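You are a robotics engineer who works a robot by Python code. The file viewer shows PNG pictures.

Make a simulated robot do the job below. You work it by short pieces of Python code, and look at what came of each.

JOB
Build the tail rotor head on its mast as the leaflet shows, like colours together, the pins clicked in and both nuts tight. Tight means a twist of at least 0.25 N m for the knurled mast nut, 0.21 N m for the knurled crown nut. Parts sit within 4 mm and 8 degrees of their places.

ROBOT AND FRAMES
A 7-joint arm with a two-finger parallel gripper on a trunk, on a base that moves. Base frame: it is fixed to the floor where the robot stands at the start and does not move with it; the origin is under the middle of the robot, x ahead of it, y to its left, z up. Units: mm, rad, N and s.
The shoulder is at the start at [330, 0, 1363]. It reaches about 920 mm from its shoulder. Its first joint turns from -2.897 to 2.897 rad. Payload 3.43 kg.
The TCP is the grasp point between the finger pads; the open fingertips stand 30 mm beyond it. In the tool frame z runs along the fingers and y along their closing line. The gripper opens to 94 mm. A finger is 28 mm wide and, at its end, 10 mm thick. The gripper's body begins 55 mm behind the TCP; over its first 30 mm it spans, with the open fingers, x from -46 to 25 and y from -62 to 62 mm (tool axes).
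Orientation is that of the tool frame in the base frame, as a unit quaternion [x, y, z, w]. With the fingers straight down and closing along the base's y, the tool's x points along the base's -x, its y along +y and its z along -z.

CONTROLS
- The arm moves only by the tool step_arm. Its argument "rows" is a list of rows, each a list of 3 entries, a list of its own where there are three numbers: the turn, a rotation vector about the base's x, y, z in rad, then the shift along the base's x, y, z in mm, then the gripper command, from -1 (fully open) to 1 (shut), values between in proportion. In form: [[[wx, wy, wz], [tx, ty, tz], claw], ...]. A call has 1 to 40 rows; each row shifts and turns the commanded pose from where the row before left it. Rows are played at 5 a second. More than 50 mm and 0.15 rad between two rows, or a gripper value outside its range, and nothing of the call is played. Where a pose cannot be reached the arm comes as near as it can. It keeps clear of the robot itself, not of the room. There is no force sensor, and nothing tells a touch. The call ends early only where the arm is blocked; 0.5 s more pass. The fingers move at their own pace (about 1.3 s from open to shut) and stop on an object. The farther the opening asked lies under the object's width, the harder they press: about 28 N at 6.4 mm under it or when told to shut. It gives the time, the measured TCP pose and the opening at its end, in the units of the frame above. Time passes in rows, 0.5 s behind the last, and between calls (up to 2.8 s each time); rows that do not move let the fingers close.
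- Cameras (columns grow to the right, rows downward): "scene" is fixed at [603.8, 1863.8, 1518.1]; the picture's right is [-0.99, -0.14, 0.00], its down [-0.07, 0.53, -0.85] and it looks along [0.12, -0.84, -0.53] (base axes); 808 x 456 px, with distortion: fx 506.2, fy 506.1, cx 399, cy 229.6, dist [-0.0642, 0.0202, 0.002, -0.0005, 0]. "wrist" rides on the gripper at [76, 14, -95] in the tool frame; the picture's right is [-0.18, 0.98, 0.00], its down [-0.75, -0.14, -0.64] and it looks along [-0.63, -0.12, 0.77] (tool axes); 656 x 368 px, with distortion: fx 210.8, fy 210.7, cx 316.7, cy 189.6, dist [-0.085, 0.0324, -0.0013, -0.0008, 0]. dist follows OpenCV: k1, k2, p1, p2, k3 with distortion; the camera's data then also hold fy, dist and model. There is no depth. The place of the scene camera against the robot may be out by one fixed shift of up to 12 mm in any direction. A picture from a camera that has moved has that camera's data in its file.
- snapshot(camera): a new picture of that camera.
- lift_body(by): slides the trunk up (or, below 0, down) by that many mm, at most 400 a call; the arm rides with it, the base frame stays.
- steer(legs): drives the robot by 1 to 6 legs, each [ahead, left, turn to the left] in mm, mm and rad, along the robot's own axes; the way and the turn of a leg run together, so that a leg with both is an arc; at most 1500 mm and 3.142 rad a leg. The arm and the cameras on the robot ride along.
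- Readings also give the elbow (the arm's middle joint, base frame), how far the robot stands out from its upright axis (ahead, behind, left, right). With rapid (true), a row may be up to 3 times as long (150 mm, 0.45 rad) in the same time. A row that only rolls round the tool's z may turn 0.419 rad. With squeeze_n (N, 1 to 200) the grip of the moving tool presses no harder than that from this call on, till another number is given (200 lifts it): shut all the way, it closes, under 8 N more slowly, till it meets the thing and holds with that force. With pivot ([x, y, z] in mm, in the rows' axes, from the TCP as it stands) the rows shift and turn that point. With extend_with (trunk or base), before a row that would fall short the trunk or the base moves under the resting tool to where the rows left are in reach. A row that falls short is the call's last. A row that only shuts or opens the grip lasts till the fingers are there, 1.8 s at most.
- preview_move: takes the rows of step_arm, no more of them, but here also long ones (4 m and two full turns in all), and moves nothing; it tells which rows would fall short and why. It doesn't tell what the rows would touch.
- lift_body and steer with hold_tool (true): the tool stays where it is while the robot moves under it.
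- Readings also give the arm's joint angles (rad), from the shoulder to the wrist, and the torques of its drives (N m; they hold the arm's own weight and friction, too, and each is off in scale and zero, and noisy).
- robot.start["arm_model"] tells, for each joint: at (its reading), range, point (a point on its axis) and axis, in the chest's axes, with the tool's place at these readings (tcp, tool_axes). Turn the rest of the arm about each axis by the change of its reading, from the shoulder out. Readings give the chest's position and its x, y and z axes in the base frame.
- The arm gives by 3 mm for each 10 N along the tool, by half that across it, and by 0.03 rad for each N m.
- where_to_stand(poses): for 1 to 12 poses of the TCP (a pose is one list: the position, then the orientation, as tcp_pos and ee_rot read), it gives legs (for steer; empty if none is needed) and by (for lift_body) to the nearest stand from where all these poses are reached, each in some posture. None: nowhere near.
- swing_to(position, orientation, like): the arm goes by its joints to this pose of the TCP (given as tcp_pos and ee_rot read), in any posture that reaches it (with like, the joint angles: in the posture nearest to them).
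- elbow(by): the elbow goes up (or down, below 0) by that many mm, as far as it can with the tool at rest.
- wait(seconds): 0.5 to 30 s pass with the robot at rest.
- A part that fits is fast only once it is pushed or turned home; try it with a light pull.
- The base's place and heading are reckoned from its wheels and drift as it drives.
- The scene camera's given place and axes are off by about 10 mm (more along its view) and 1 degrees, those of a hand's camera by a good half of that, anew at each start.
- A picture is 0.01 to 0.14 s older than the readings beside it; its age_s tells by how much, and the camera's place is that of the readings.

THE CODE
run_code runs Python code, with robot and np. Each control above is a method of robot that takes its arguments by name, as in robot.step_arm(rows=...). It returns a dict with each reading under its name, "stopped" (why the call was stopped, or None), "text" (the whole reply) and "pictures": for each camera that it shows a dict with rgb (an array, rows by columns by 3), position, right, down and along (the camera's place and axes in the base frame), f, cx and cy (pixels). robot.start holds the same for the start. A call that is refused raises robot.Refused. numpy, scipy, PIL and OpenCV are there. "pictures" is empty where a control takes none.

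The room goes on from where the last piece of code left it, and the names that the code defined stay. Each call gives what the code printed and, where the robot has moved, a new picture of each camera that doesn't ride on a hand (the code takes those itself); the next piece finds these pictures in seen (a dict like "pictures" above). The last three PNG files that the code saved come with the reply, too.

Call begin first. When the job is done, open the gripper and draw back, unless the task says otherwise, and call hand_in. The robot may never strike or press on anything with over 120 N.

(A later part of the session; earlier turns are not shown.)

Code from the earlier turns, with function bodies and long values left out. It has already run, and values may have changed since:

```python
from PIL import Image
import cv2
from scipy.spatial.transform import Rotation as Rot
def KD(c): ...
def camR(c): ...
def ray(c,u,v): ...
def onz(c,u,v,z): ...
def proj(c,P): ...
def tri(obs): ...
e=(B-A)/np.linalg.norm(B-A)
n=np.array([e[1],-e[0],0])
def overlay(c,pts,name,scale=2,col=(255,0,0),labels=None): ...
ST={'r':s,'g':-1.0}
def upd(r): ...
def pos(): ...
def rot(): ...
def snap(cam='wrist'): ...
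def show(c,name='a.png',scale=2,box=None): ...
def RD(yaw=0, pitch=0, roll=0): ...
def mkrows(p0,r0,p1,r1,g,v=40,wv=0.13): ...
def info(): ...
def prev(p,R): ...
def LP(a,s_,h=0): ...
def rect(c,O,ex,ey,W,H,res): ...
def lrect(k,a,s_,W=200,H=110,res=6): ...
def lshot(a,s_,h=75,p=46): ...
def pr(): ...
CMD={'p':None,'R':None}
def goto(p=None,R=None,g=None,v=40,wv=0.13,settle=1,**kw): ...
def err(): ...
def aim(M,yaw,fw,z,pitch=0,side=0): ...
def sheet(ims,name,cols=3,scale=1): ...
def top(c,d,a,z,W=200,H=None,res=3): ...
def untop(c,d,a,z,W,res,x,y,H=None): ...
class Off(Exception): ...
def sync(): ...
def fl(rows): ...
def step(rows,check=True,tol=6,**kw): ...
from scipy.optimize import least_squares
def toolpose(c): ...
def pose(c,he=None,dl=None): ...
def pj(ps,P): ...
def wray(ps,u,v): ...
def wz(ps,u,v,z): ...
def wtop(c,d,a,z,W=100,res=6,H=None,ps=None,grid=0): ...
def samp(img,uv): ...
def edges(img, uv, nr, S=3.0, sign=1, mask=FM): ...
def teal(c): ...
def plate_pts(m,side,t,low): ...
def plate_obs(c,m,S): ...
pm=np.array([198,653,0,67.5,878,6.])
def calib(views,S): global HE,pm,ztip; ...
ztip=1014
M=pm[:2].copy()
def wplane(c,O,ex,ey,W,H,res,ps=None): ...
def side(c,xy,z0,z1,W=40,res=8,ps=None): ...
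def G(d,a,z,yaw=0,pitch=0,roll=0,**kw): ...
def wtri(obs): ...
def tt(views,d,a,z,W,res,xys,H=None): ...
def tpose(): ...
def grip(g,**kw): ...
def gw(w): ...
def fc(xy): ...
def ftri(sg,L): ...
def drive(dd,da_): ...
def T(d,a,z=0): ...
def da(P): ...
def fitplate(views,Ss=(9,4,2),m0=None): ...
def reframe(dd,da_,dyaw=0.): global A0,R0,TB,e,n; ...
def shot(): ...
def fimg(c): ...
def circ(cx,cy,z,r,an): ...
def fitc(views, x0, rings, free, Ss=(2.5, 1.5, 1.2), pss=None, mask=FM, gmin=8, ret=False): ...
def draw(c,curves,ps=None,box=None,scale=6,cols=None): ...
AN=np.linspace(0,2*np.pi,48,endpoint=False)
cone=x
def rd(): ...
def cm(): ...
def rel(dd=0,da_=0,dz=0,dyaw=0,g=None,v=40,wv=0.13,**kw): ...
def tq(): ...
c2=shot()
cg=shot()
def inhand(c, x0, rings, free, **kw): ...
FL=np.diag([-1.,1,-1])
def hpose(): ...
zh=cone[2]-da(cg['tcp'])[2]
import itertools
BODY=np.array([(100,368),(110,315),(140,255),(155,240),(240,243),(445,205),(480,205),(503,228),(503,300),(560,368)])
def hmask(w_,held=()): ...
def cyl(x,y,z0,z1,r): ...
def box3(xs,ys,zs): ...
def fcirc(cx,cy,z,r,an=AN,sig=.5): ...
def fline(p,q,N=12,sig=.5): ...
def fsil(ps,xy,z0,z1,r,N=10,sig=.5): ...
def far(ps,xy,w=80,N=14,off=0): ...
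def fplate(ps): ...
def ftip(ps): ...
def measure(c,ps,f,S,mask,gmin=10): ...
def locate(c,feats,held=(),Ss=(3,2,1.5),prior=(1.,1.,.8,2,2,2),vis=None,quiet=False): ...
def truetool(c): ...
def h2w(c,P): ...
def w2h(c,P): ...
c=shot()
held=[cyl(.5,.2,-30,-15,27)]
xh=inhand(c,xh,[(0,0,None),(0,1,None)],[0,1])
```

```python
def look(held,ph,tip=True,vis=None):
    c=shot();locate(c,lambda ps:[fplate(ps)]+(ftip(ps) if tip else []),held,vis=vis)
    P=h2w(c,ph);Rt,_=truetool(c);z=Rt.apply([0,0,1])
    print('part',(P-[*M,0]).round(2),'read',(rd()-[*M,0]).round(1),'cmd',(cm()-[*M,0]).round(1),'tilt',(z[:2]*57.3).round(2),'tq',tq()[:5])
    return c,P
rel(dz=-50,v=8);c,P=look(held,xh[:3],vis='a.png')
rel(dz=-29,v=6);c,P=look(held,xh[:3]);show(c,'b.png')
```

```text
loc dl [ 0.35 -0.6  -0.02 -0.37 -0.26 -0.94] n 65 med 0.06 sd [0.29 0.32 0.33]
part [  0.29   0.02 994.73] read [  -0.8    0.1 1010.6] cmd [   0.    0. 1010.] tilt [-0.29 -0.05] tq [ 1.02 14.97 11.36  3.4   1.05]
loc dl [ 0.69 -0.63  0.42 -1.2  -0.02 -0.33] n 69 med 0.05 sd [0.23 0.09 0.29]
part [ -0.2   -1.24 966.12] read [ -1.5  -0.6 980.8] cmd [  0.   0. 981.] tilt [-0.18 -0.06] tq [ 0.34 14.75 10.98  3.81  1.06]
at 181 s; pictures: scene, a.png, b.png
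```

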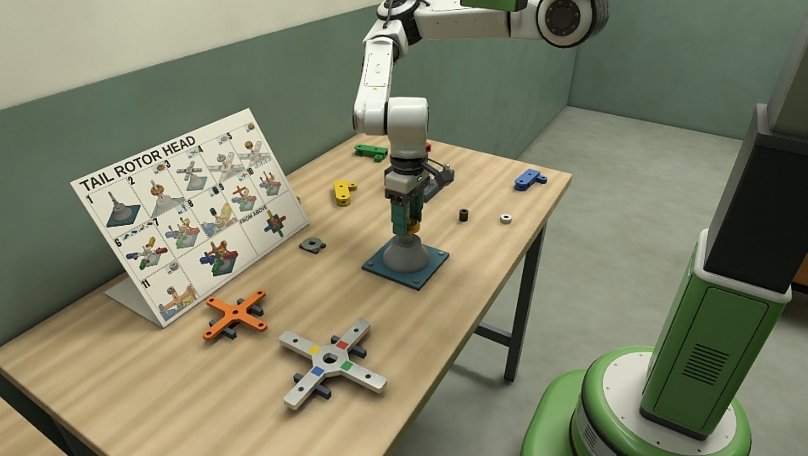

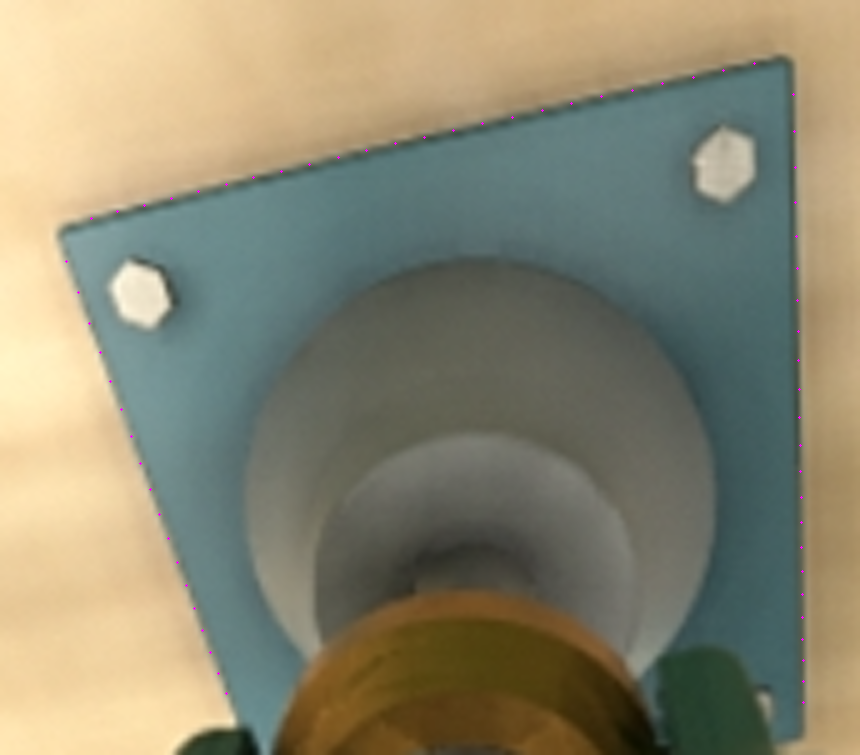

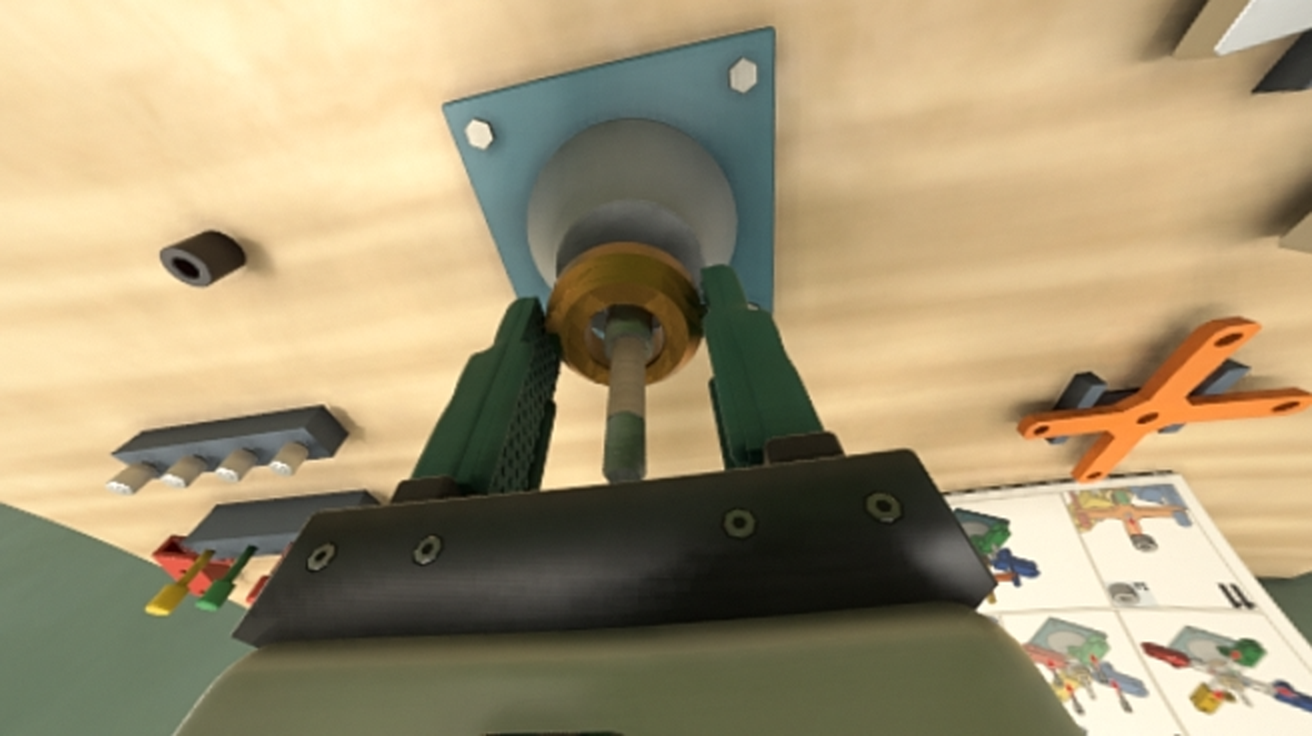

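```python
rel(0.2,1.0,-1);c,P=look(held,xh[:3])
def down(z1,dz=2,lag=1.8):
    b=rd()[2]-cm()[2];b=float(np.clip(b,-.7,.7))
    while cm()[2]>z1+.01:
        rel(dz=-min(dz,cm()[2]-z1));print('cmd %.1f'%cm()[2],(rd()-cm()).round(1),tq()[:6],ST['r']['width'])
        if rd()[2]-cm()[2]-b>lag: print('BLOCKED');return False
    return True
down(969);c,P=look(held,xh[:3]);inhand(c,xh,[(0,0,None),(0,1,None)],[0,1]);show(c,'b.png')
```

```text
loc dl [-0.36  0.14 -0.1  -0.54  0.11 -0.7 ] n 66 med 0.08 sd [0.23 0.1  0.29]
part [  0.33   0.3  965.1 ] read [ -0.5   0.6 979.6] cmd [  0.2   1.  980. ] tilt [-0.06 -0.13] tq [ 1.21 15.21 11.35  3.87  1.29]
cmd 978.0 [-1.  -0.5 -0.2] [ 0.23 14.54 10.27  3.89  1.22  0.21] 51.5
cmd 976.0 [-0.1 -1.  -0. ] [ 0.62 15.43 10.72  4.24  1.18 -0.02] 51.5
cmd 974.0 [-1.2 -0.   0.1] [-0.87 13.42 10.87  4.17  1.4  -0.45] 51.5
cmd 972.0 [-1.2 -0.4 -0.1] [-0.35 14.05 11.26  4.29  1.29 -0.51] 51.5
cmd 970.0 [-0.6 -1.2  0.2] [ 1.   15.15 11.15  3.76  0.95  0.04] 51.5
cmd 969.0 [-0.5 -0.2 -0.4] [ 1.32 15.34 10.69  3.84  1.05 -0.05] 51.5
loc dl [-0.66  0.04 -1.34 -0.78  0.38 -0.64] n 60 med 0.07 sd [0.21 0.18 0.27]
part [  0.46   0.44 954.1 ] read [ -0.3   0.8 968.6] cmd [  0.2   1.  969. ] tilt [-0.18 -0.08] tq [ 1.32 15.34 10.69  3.84  1.05]
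fit [  0.29   0.35 -15.34  13.06  20.15] med 0.23 92
at 185 s; pictures: scene, b.png
```

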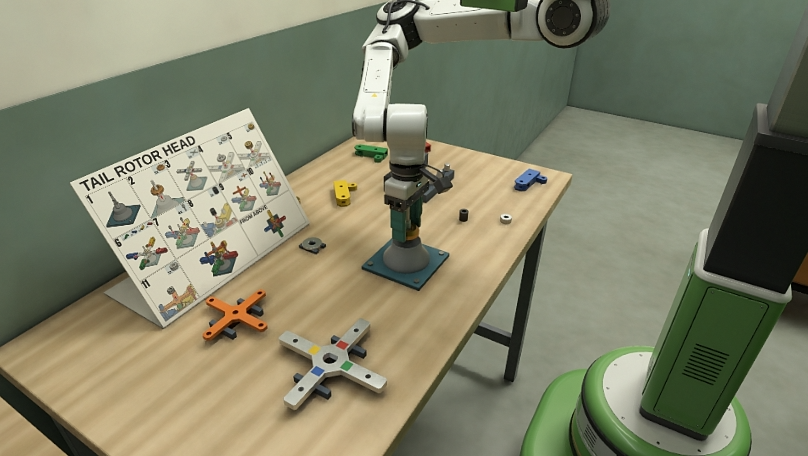

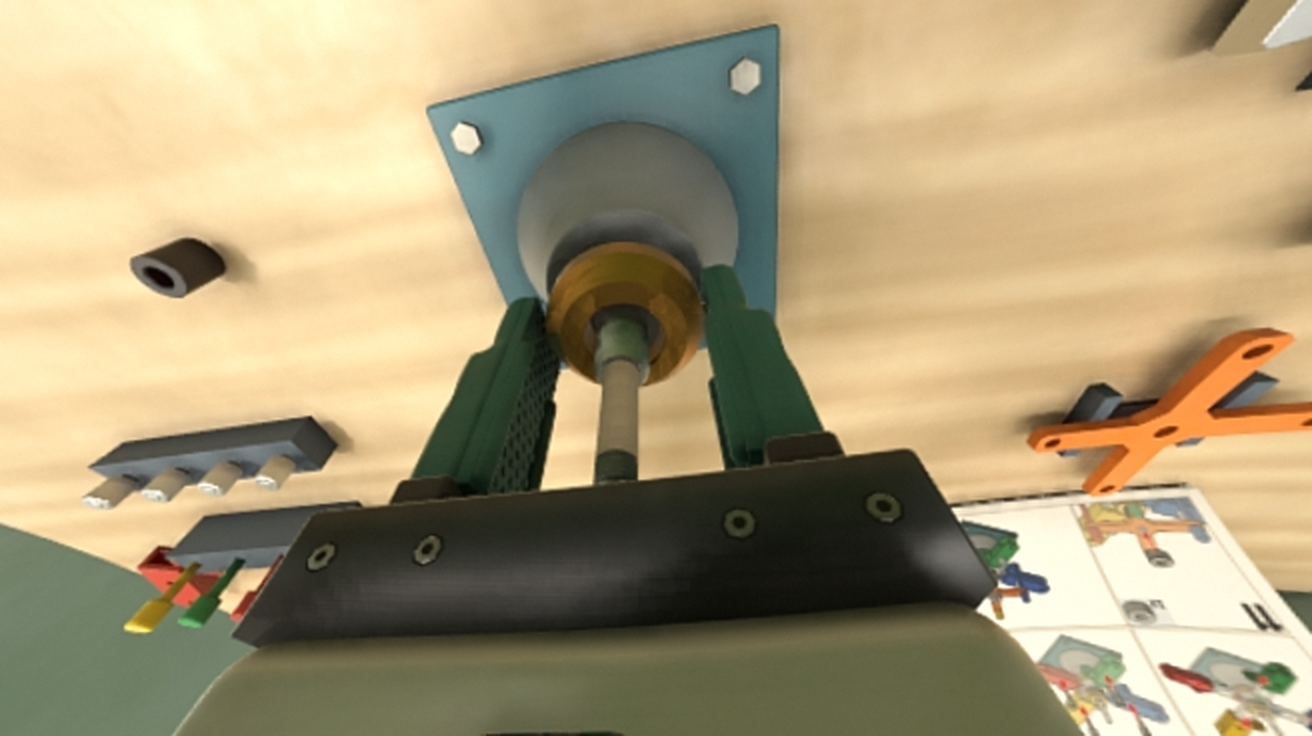

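```python
down(967,1)
print(grip(gw(58)));c=shot()
grip(gw(70));rel(dz=70,v=15);c2=shot();locate(c2,lambda ps:[fplate(ps)]+ftip(ps))
x=fitc([c2],[*M,933.5,13.06,20.15],[(0,1,None)],[2],mask=hmask(70))
sheet([c,c2],'a.png',1,2)
Image.fromarray(draw(c2,[circ(*x[:3],20.15,AN),circ(*M,x[2]-14,26,AN)],scale=8)).save('b.png')
```

```text
cmd 968.0 [-0.5  0.3 -0.3] [ 0.15 14.42 11.39  3.51  1.04 -0.46] 51.5
cmd 967.0 [ 0.1 -0.2  0.8] [ 0.26 14.4  10.89  3.68  0.81 -0.66] 51.5
57.7
loc dl [ 0.1  -0.5  -0.32  0.52  0.35 -0.04] n 98 med 0.07 sd [0.21 0.11 0.26]
fit [199.22 653.63 935.03  13.06  20.15] med 0.15 41
at 189 s; pictures: scene, a.png, b.png
```

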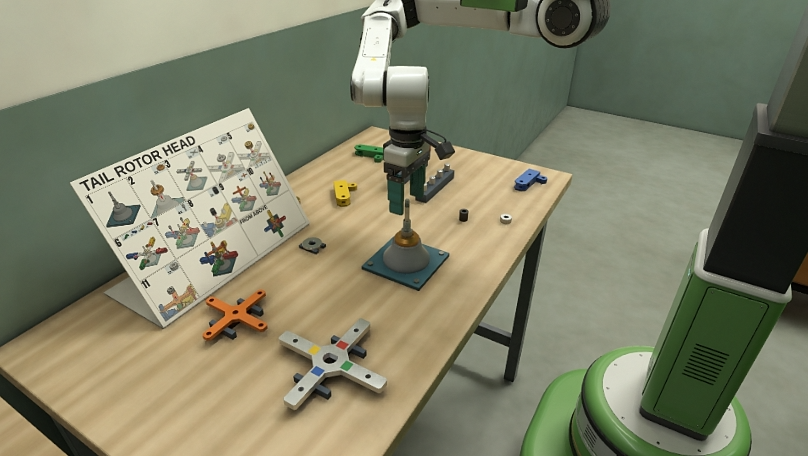

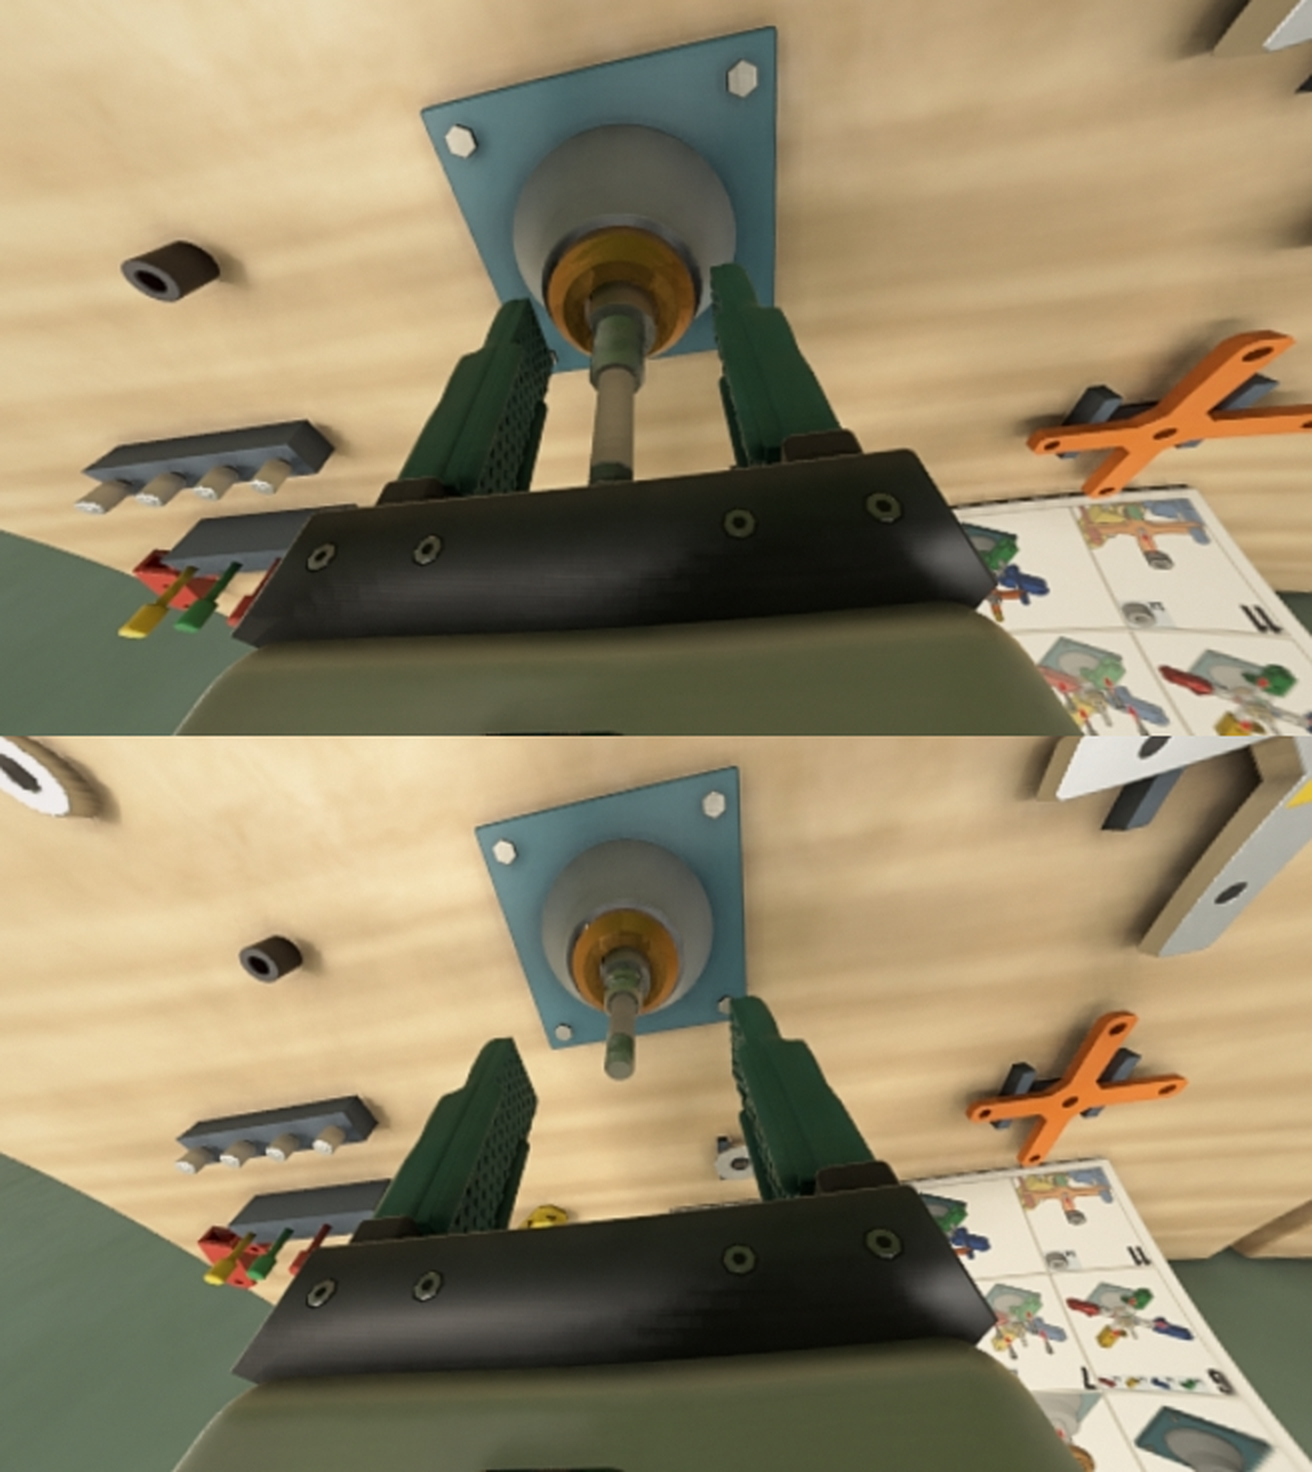

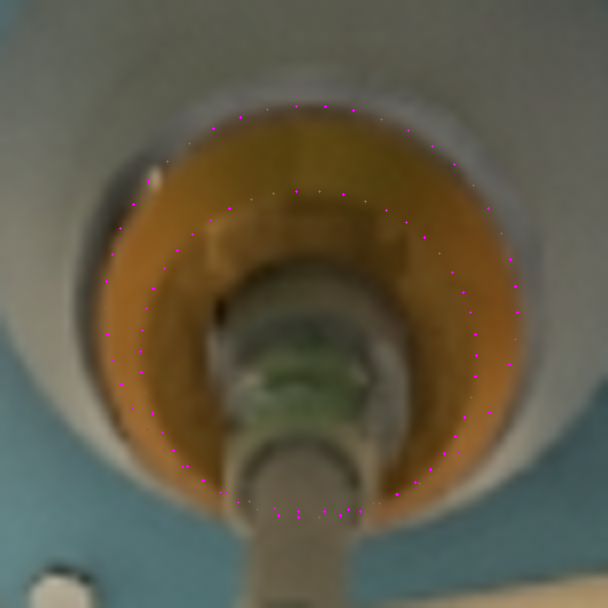

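```python
def XR(x): return Rot.from_rotvec([x[4],x[5],0])*Rot.from_rotvec([0,0,x[3]])
def xf(x,P): return XR(x).apply(P)+x[:3]
def lps(x,ps): R_=XR(x).as_matrix();return R_.T@ps[0],R_.T@(ps[1]-x[:3])
def fitr(views,feats,x0,free=(0,1,2,3),pss=None,Ss=(3,2,1.3),masks=None,prior=None,quiet=False):
    x=np.zeros(6);x[:len(x0)]=x0;free=list(free);pss=pss or [pose(c) for c in views];masks=masks or [hmask(c['w']) for c in views];xp=x.copy()
    for S in Ss:
        obs=[]
        for c,ps,m in zip(views,pss,masks):
            l=lps(x,ps);o=[measure(c,l,f,S,m) for f in feats(l)]
            obs.append((ps,np.vstack([k[0] for k in o]),np.vstack([k[1] for k in o]),np.vstack([k[2] for k in o]),np.concatenate([np.full(len(k[0]),k[3]) for k in o])))
        def rr(xx): return np.concatenate([((pj(lps(xx,ps),P)-U)*N).sum(1) for ps,P,U,N,sg in obs])
        sg=np.concatenate([o[4] for o in obs])
        def f(y):
            xx=x.copy();xx[free]=y;r=rr(xx);r=np.sign(r)*.4*np.sqrt(np.log1p((r/.4)**2))/sg
            return r if prior is None else np.r_[r,((xx-xp)/prior)[free]]
        R=least_squares(f,x[free],x_scale=np.array([1,1,1,.02,.02,.02])[free]);x[free]=R.x
    if not quiet: print('fit',x[:3].round(2),np.degrees(x[3:]).round(2),'med %.2f'%np.median(abs(rr(x))),'n',len(sg))
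    return x
def drawr(c,feats,x,ps=None,scale=5,box=None):
    l=lps(x,ps or pose(c));return draw(c,[f['P'] for f in feats(l)],l,box=box,scale=scale)
def rotf(f,an):
    R_=Rot.from_rotvec([0,0,an]);g=dict(f);g['P']=R_.apply(f['P']);g['Tn']=R_.apply(f['Tn']);return g
def fpoly(pts,z=0,dens=2.5,sig=.5,closed=False,inset=1.5):
    out=[];pts=[np.array([*p,z],float) for p in pts]
    for p,q in zip(pts,pts[1:]+(pts[:1] if closed else [])):
        L=np.linalg.norm(q-p);u=(q-p)/L;out.append(fline(p+u*inset,q-u*inset,max(2,int(L/dens)),sig))
    return out
AN16=np.linspace(0,2*np.pi,16,endpoint=False)
def fhub(ps,holes=True):
    o=[]
    for k in range(4):
        f=fpoly([(26,-8.4),(41,-8.4),(41,8.4),(26,8.4)],closed=True,sig=.35)+fpoly([(29,12),(102,12)],dens=5,sig=.8)+fpoly([(29,-12),(102,-12)],dens=5,sig=.8)+fpoly([(105,-9),(105,9)],sig=.8)
        if holes: f.append(fcirc(75,0,0,4.5,AN16))
        o+=[rotf(g,k*np.pi/2) for g in f]
    return o
rel(dz=35,v=20);G(170,900,1060,-45,g=gw(84))
HV=[]
for yaw in (-135,-45):
    G(159.5,973.5,965,yaw,wv=0.14);HV.append(shot());info()
    hub=fitr(HV[-1:],fhub,[159.3,973.5,886.8,0],Ss=(4,2,1.3))
hub=fitr(HV,fhub,hub)
sheet([drawr(c,fhub,hub,scale=3.3) for c in HV],'a.png',2)
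```

```text
t 194.5 tcp [158.5 973.6 964.7] yaw -135.0 z [-0.002 -0.004 -1.   ] w 83.5 q [-0.778, 1.349, -1.756, 0.906, -1.635, 1.297, 0.929] elb [ 229.  663. 1266.]
fit [158.98 974.24 887.47] [0.23 0.   0.  ] med 0.20 n 246
t 197.3 tcp [159.2 973.1 966.2] yaw -44.8 z [ 0.     0.002 -1.   ] w 83.5 q [-0.777, 1.358, -1.775, 0.906, -1.616, 1.279, -0.644] elb [ 231.  666. 1263.]
fit [157.79 974.36 886.98] [0.32 0.   0.  ] med 0.19 n 252
fit [158.13 974.14 886.37] [0.2 0.  0. ] med 0.35 n 488
at 197 s; pictures: scene, a.png
```

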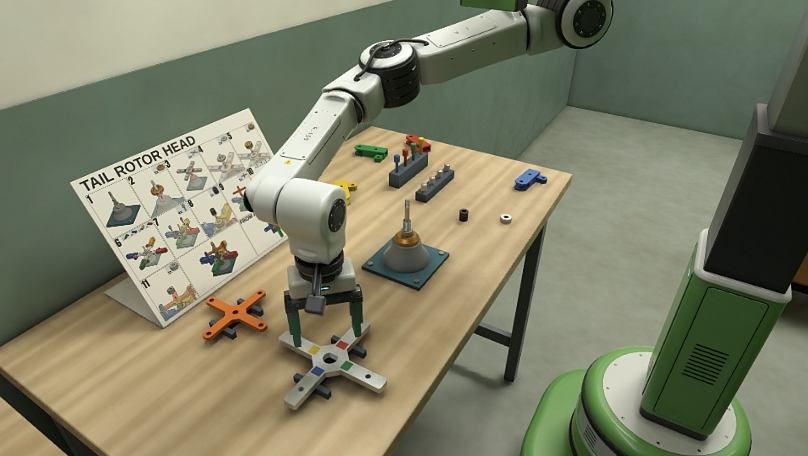

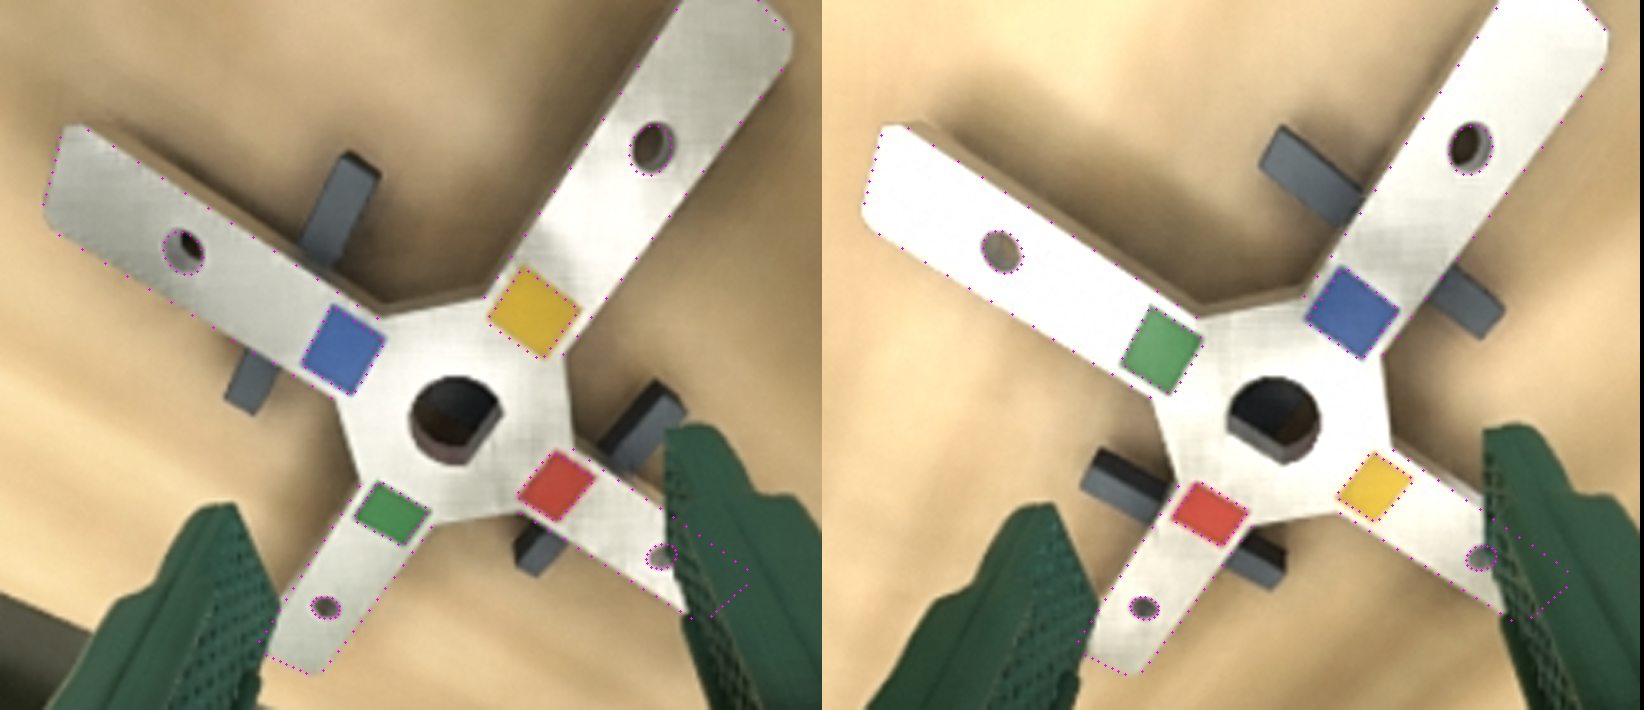

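```python
def settle(p,k=2,tol=.35):
    for i in range(k):
        d_=np.array(p)-rd()
        if np.abs(d_).max()<tol: break
        rel(*np.clip(d_,-2,2)*.8)
G(158.6,974.2,925,-44.8,v=15);c=shot();hub=fitr([c],fhub,hub,free=(0,1,3));
G(hub[0],hub[1],908.5,-44.8,v=6);settle([hub[0],hub[1],908.3]);print(rd(),tq())
print(grip(1,squeeze_n=200));cg=shot();print(rd(),tq())
rel(dz=6,v=3);rel(dz=40,v=10);c=shot();print(ST['r']['width'],tq())
hx=fitr([cg],fhub,[0,0,-21.5,np.radians(45)],free=range(6),pss=[hpose()])
hx=fitr([c],fhub,hx,free=range(6),pss=[hpose()])
sheet([drawr(k,fhub,hx,hpose(),scale=3,box=[150,0,500,260]) for k in (cg,c)],'a.png',1)
```

```text
fit [158.82 973.26 886.37] [0.13 0.   0.  ] med 0.26 n 239
[161.591 972.847 908.2  ] [ 0.8  22.77  9.19  1.95  1.08  0.05  0.04]
61.8
[161.183 972.789 907.8  ] [ 0.51 24.53  9.78  1.51  1.21  0.32 -0.12]
61.8 [ 0.84 25.29 10.67  1.38  1.44  0.18 -0.03]
fit [  0.41   0.3  -19.59] [45.14  0.49 -0.47] med 0.33 n 175
fit [  0.39   0.3  -19.57] [45.22  0.48 -0.53] med 0.28 n 173
at 204 s; pictures: scene, a.png
```

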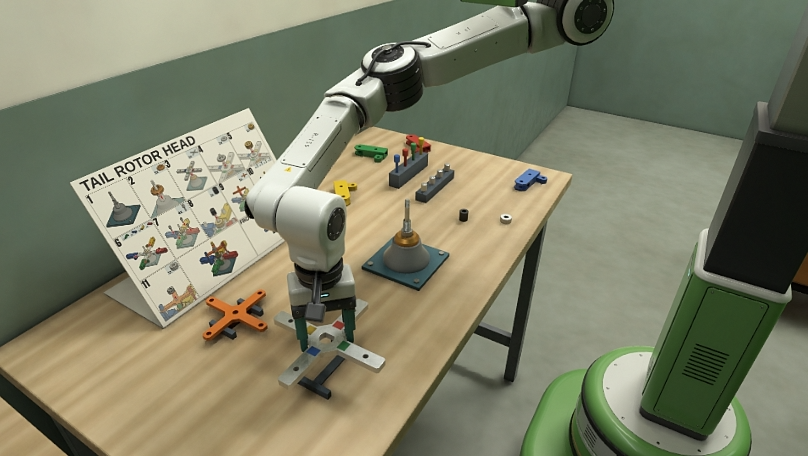

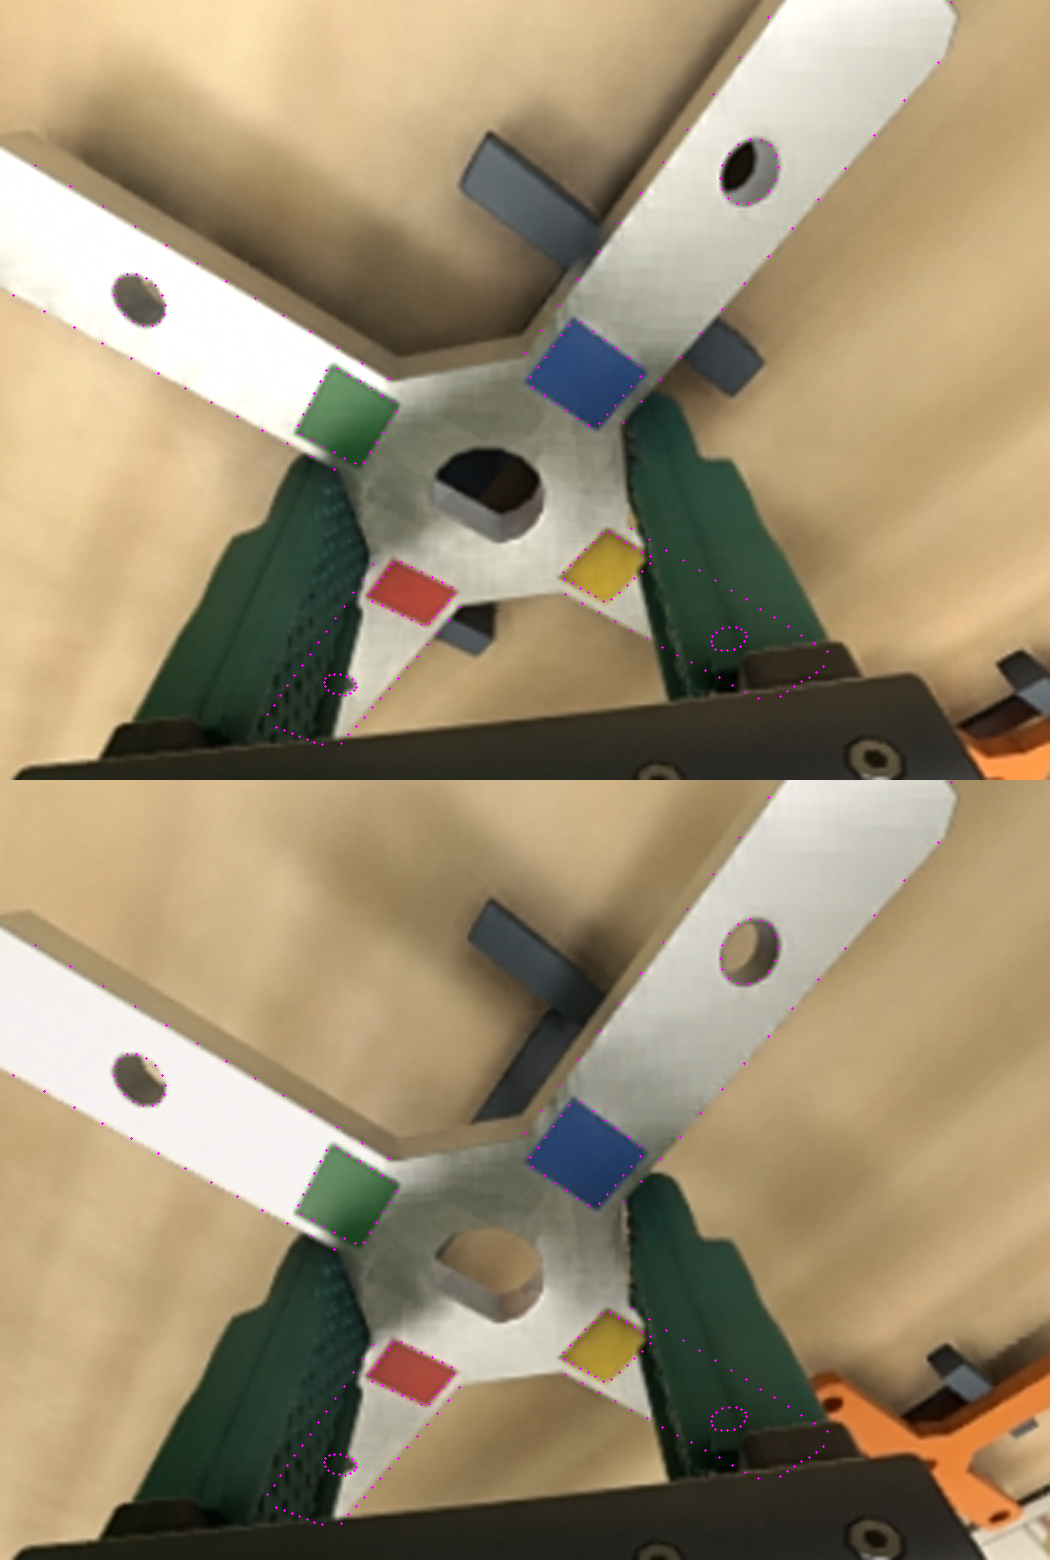

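```python
G(165,940,1080,-45,v=25);G(M[0],M[1],1080,-45,v=25)
def hubheld(hx): return [xf(hx,box3((-106,106),(-13,13),(0,-12))),xf(hx,box3((-13,13),(-106,106),(0,-12))),xf(hx,cyl(0,0,0,-12,32))]
def wyaw(c,x):
    Rt,_=truetool(c);v=Rt.apply(XR(x).apply([1,0,0])@FL);z=Rt.apply(XR(x).apply([0,0,1])@FL);return np.degrees(np.arctan2(v[1],v[0])),(z[:2]*57.3).round(2)
c=shot();hx=fitr([c],fhub,hx,free=(0,1,2,3),pss=[hpose()])
c,P=look(hubheld(hx),hx[:3],tip=False);print(wyaw(c,hx),np.degrees(pm[2]))
rel(M[0]-P[0],M[1]-P[1],-20,v=8);c,P=look(hubheld(hx),hx[:3],tip=False)
rel(dz=-45,v=6)
hh=[]
c=shot();show(c,'b.png')
c,P=look(hubheld(hx)[:0],hx[:3],tip=True,vis='a.png');print(wyaw(c,hx))
```

```text
fit [  0.39   0.27 -19.62] [45.22  0.48 -0.53] med 0.35 n 172
loc dl [ 0.75  0.   -0.04  0.01 -0.66  0.03] n 14 med 0.03 sd [0.44 1.   0.8 ]
part [  -1.82    1.31 1062.77] read [  -2.8    0.2 1082.2] cmd [   0.   -0. 1080.] tilt [0.03 0.23] tq [ 1.09 16.1  11.8   1.62  1.53]
(np.float64(0.060593072767136255), array([-0.74, -0.19])) 0.16441461157906098
loc dl [-0.28 -0.25  0.01 -0.18  0.22  0.09] n 24 med 0.06 sd [0.4  0.44 0.8 ]
part [  -0.01   -1.38 1042.23] read [  -0.9   -1.  1060.9] cmd [   1.8   -1.3 1060. ] tilt [0.16 0.07] tq [ 0.64 15.24 11.47  2.62  1.28]
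loc dl [-0.2  -1.17  0.2   0.14 -0.32  0.09] n 34 med 0.08 sd [0.2  0.32 0.43]
part [  0.85  -1.26 996.69] read [  -0.1   -1.3 1016.1] cmd [   1.8   -1.3 1015. ] tilt [0.08 0.03] tq [ 1.09 16.2  11.7   4.34  1.35]
(np.float64(-0.03539706612016838), array([-0.79,  0.01]))
at 211 s; pictures: scene, b.png, a.png
```

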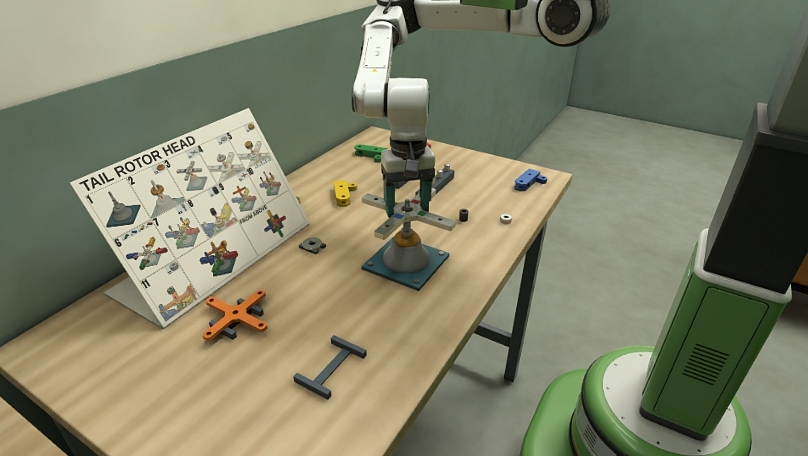

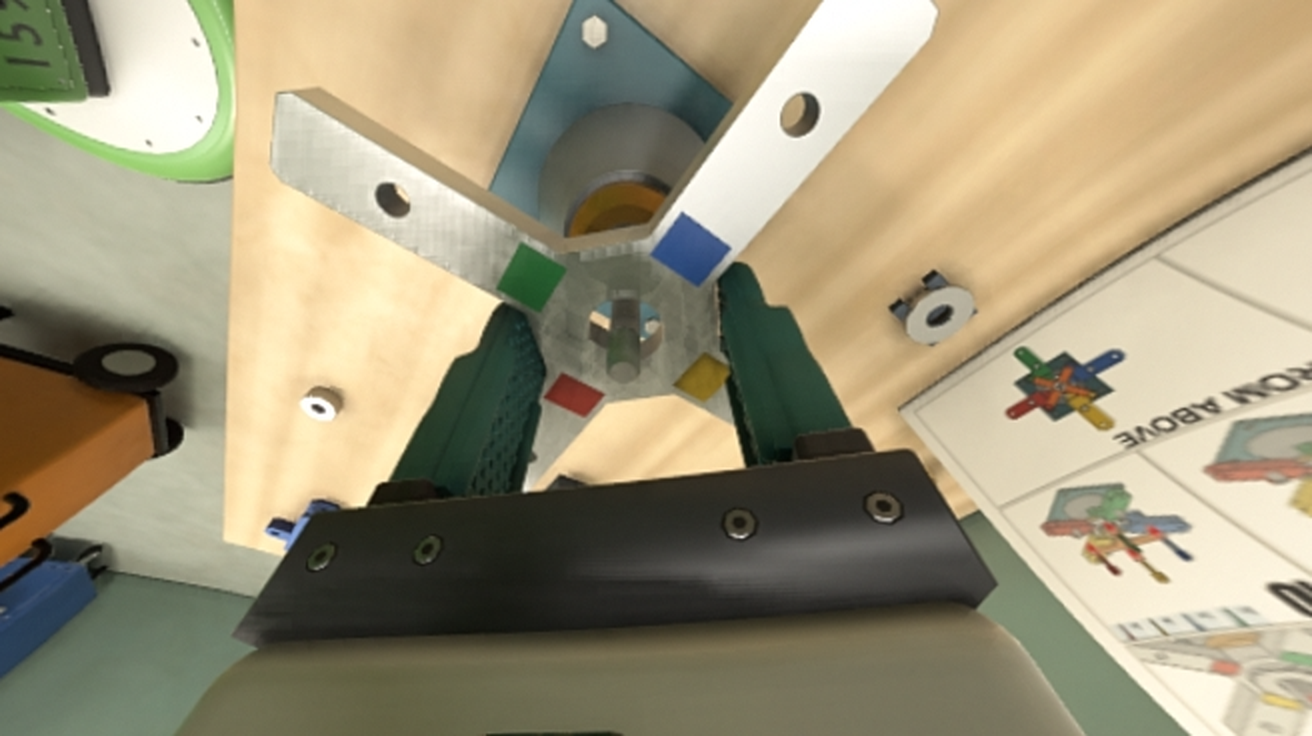

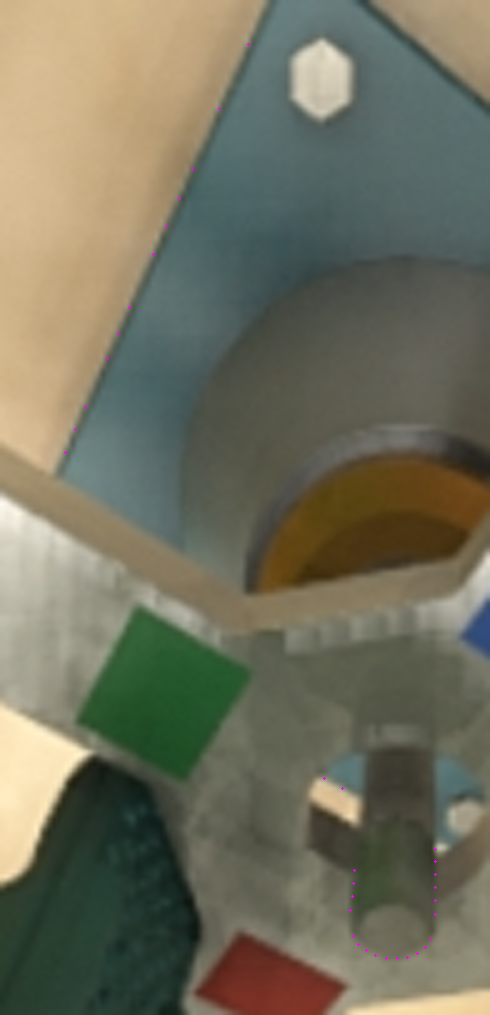

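```python
rel(-.8,1.2,-10,v=5);c,P=look([],hx[:3])
rel(*(M-P[:2])*.7,-1);down(996,3);c,P=look([],hx[:3])
rel(*(M-P[:2])*.7,-1);down(981,4);c,P=look([],hx[:3],vis='a.png');print(wyaw(c,hx));show(c,'b.png')
```

```text
loc dl [ 0.11 -0.9  -0.58 -0.13  0.17  0.26] n 44 med 0.08 sd [0.17 0.28 0.33]
part [  0.6   -0.37 986.55] read [   0.3   -0.1 1005.5] cmd [   1.    -0.1 1005. ] tilt [0.13 0.03] tq [ 0.95 15.14 12.35  4.2   1.42]
cmd 1001.0 [-2.  -0.1  0.1] [ 1.09 15.64 11.84  4.15  1.23  0.05] 61.8
cmd 998.0 [-2.5  0.2  0.4] [ 1.4  15.99 11.33  3.24  1.33  0.12] 61.8
cmd 996.0 [-1.2  0.3  0.8] [ 0.78 15.3  11.82  3.92  1.31  0.07] 61.8
loc dl [-0.37 -0.81  0.18 -0.2   0.38  0.05] n 41 med 0.09 sd [0.16 0.27 0.28]
part [  0.04   0.32 977.18] read [ -0.6   0.4 996.8] cmd [  0.6   0.1 996. ] tilt [0.08 0.11] tq [ 0.78 15.3  11.82  3.92  1.31]
cmd 991.0 [-1.4  0.6  0.6] [ 1.01 15.72 12.19  3.75  1.37  0.2 ] 61.5
cmd 987.0 [-2.8 -0.5  2.7] [ 0.65 15.8  11.55  4.91  1.28  0.26] 61.5
BLOCKED
loc dl [-0.27 -1.04  0.06 -0.3  -0.06 -0.21] n 33 med 0.10 sd [0.19 0.32 0.32]
part [ -0.85  -0.09 968.37] read [ -2.2  -0.6 989.7] cmd [  0.6  -0.1 987. ] tilt [0.09 0.09] tq [ 0.65 15.8  11.55  4.91  1.28]
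(np.float64(0.07517205891605447), array([-0.8 , -0.05]))
at 216 s; pictures: scene, a.png, b.png
```

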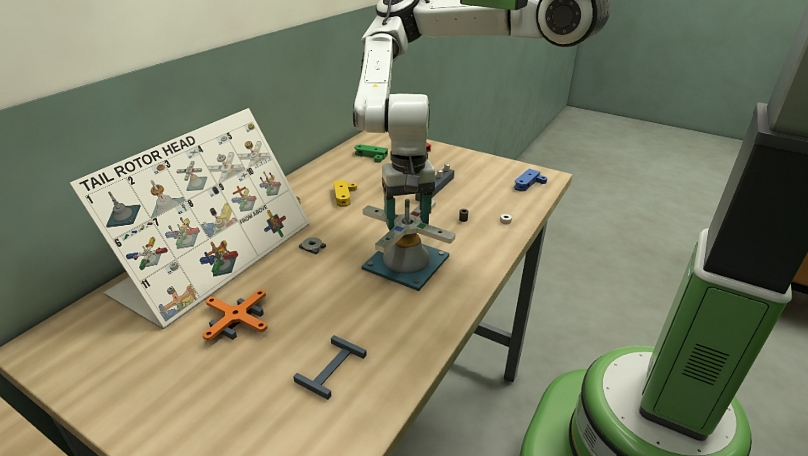

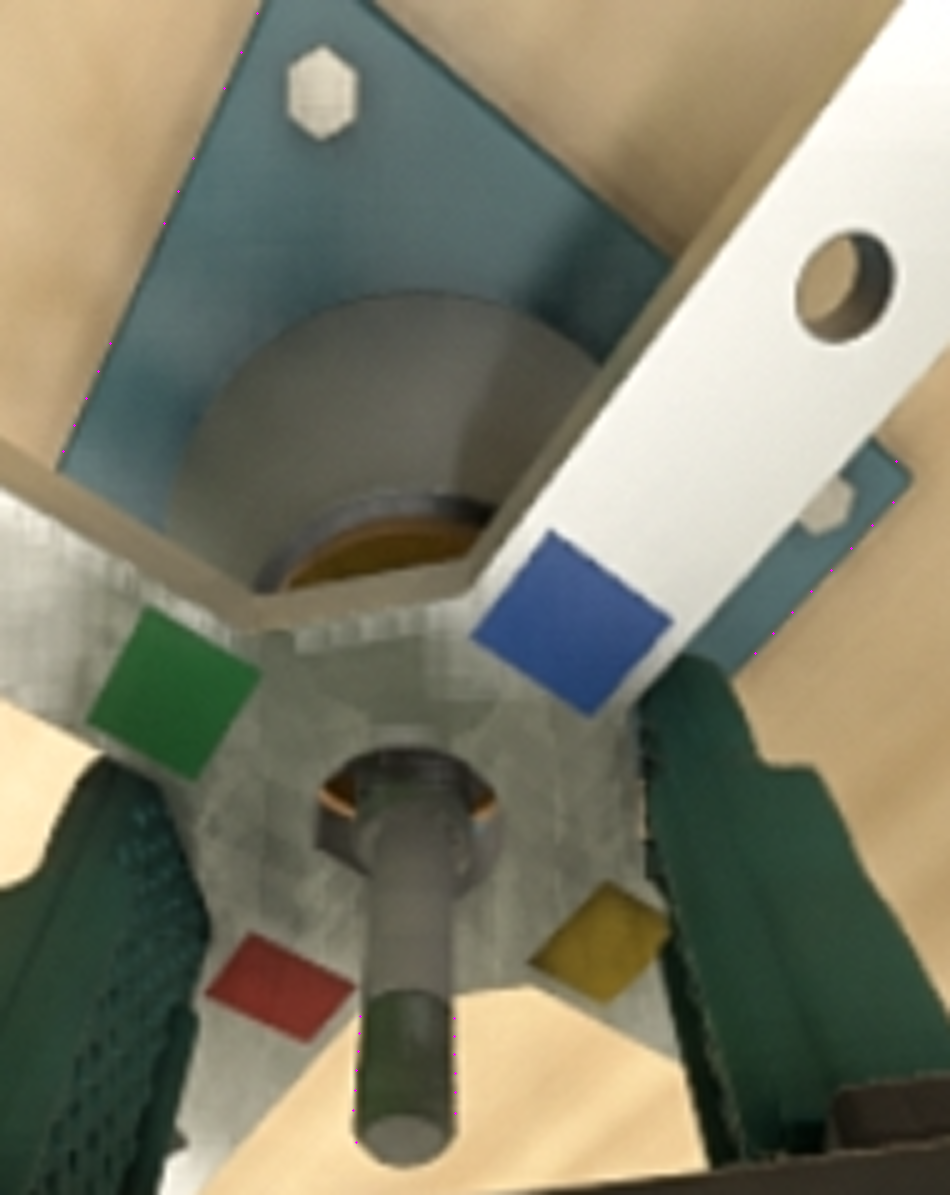

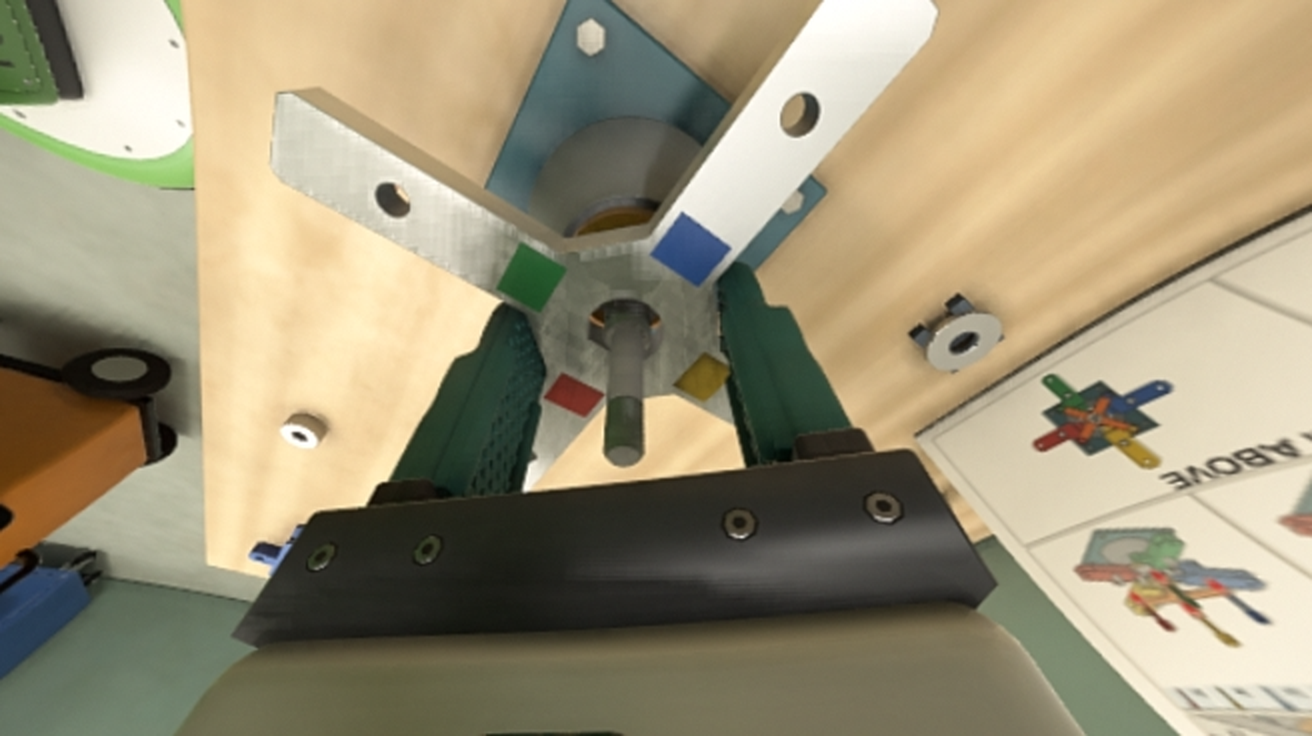

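```python
def vis(held,feats=None):
    c=shot();locate(c,feats or (lambda ps:[fplate(ps)]+ftip(ps)),held,quiet=True,prior=(1.2,1.2,1.2,2,2,2));return c
def vdown(z1,ph,tgt,held=(),dz=2,lag=2.,gain=0.,feats=None,b=None):
    while cm()[2]>z1+.01:
        rel(dz=-min(dz,cm()[2]-z1));c=vis(held,feats);P=h2w(c,ph);p=truetool(c)[1];l=p[2]-cm()[2]
        if b is None: b=float(np.clip(l,-1,1))
        print('cmd %.1f'%cm()[2],'part',(P-[*tgt,0]).round(2),'vis-cmd',(p-cm()).round(1),'rd-cmd',(rd()-cm()).round(1),tq()[:6],ST['r']['width'])
        if l-b>lag: print('BLOCKED');break
        if gain and np.abs(P[:2]-tgt).max()>.4: rel(*(np.array(tgt)-P[:2])*gain,0)
    return c
c=vdown(981,hx[:3],M,gain=.6,dz=2)
c=vdown(965,hx[:3],M,dz=2);show(c,'b.png');fitr([c],fhub,hx,free=range(6),pss=[hpose()])
```

```text
cmd 985.0 part [ -0.56  -0.12 966.06] vis-cmd [-1.6  0.   0.7] rd-cmd [-2.5 -1.7  0.6] [ 1.2  15.74 11.29  4.06  1.27  0.09] 61.5
cmd 983.0 part [  0.4   -1.07 964.4 ] vis-cmd [-1. -1.  1.] rd-cmd [-1.4 -1.7 -0.2] [ 0.88 15.11 11.48  4.03  1.21  0.08] 61.5
cmd 981.0 part [ -0.38  -0.3  961.86] vis-cmd [-1.6 -0.9  0.5] rd-cmd [-2.2 -2.3 -0.1] [ 1.58 15.68 11.33  4.18  1.26  0.03] 61.5
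cmd 979.0 part [  0.01  -0.14 959.46] vis-cmd [-1.2 -0.7  0.1] rd-cmd [-0.4 -1.5 -0.8] [ 0.56 14.75 11.34  4.41  1.28  0.09] 61.5
cmd 977.0 part [ -0.25  -0.46 957.64] vis-cmd [-1.4 -1.1  0.3] rd-cmd [-1.6 -1.   0.5] [ 1.   15.9  11.36  4.72  1.39  0.05] 61.5
cmd 975.0 part [ -0.08   0.05 956.32] vis-cmd [-1.3 -0.6  0.9] rd-cmd [-1.9 -1.5  1.9] [ 1.26 14.58 11.13  4.73  1.25  0.05] 61.5
cmd 973.0 part [  0.38  -0.21 954.33] vis-cmd [-0.8 -0.8  0.9] rd-cmd [-0.2 -1.6  0.3] [ 0.17 16.14 11.45  3.93  1.35  0.12] 61.5
cmd 971.0 part [  0.45   0.06 952.13] vis-cmd [-0.7 -0.5  0.7] rd-cmd [-1.3  0.2 -0.3] [ 1.24 15.57 11.53  4.05  1.32  0.08] 61.5
cmd 969.0 part [  0.48  -0.19 950.04] vis-cmd [-0.7 -0.8  0.7] rd-cmd [-0.8 -0.9  0.9] [ 1.03 16.05 12.28  3.58  1.08  0.23] 61.5
cmd 967.0 part [ -0.48  -0.02 948.12] vis-cmd [-1.7 -0.6  0.7] rd-cmd [-2.5  1.1  1.2] [ 0.76 15.78 11.27  4.99  1.26 -0.14] 61.5
cmd 965.0 part [ -0.55  -0.09 947.67] vis-cmd [-1.7 -0.6  2.3] rd-cmd [-2.4  1.1  2.9] [ 1.18 14.49 10.52  3.24  0.99 -0.12] 61.5
BLOCKED
fit [  0.4    0.27 -19.59] [45.19  0.57 -0.55] med 0.34 n 167
at 223 s; pictures: scene, b.png
```

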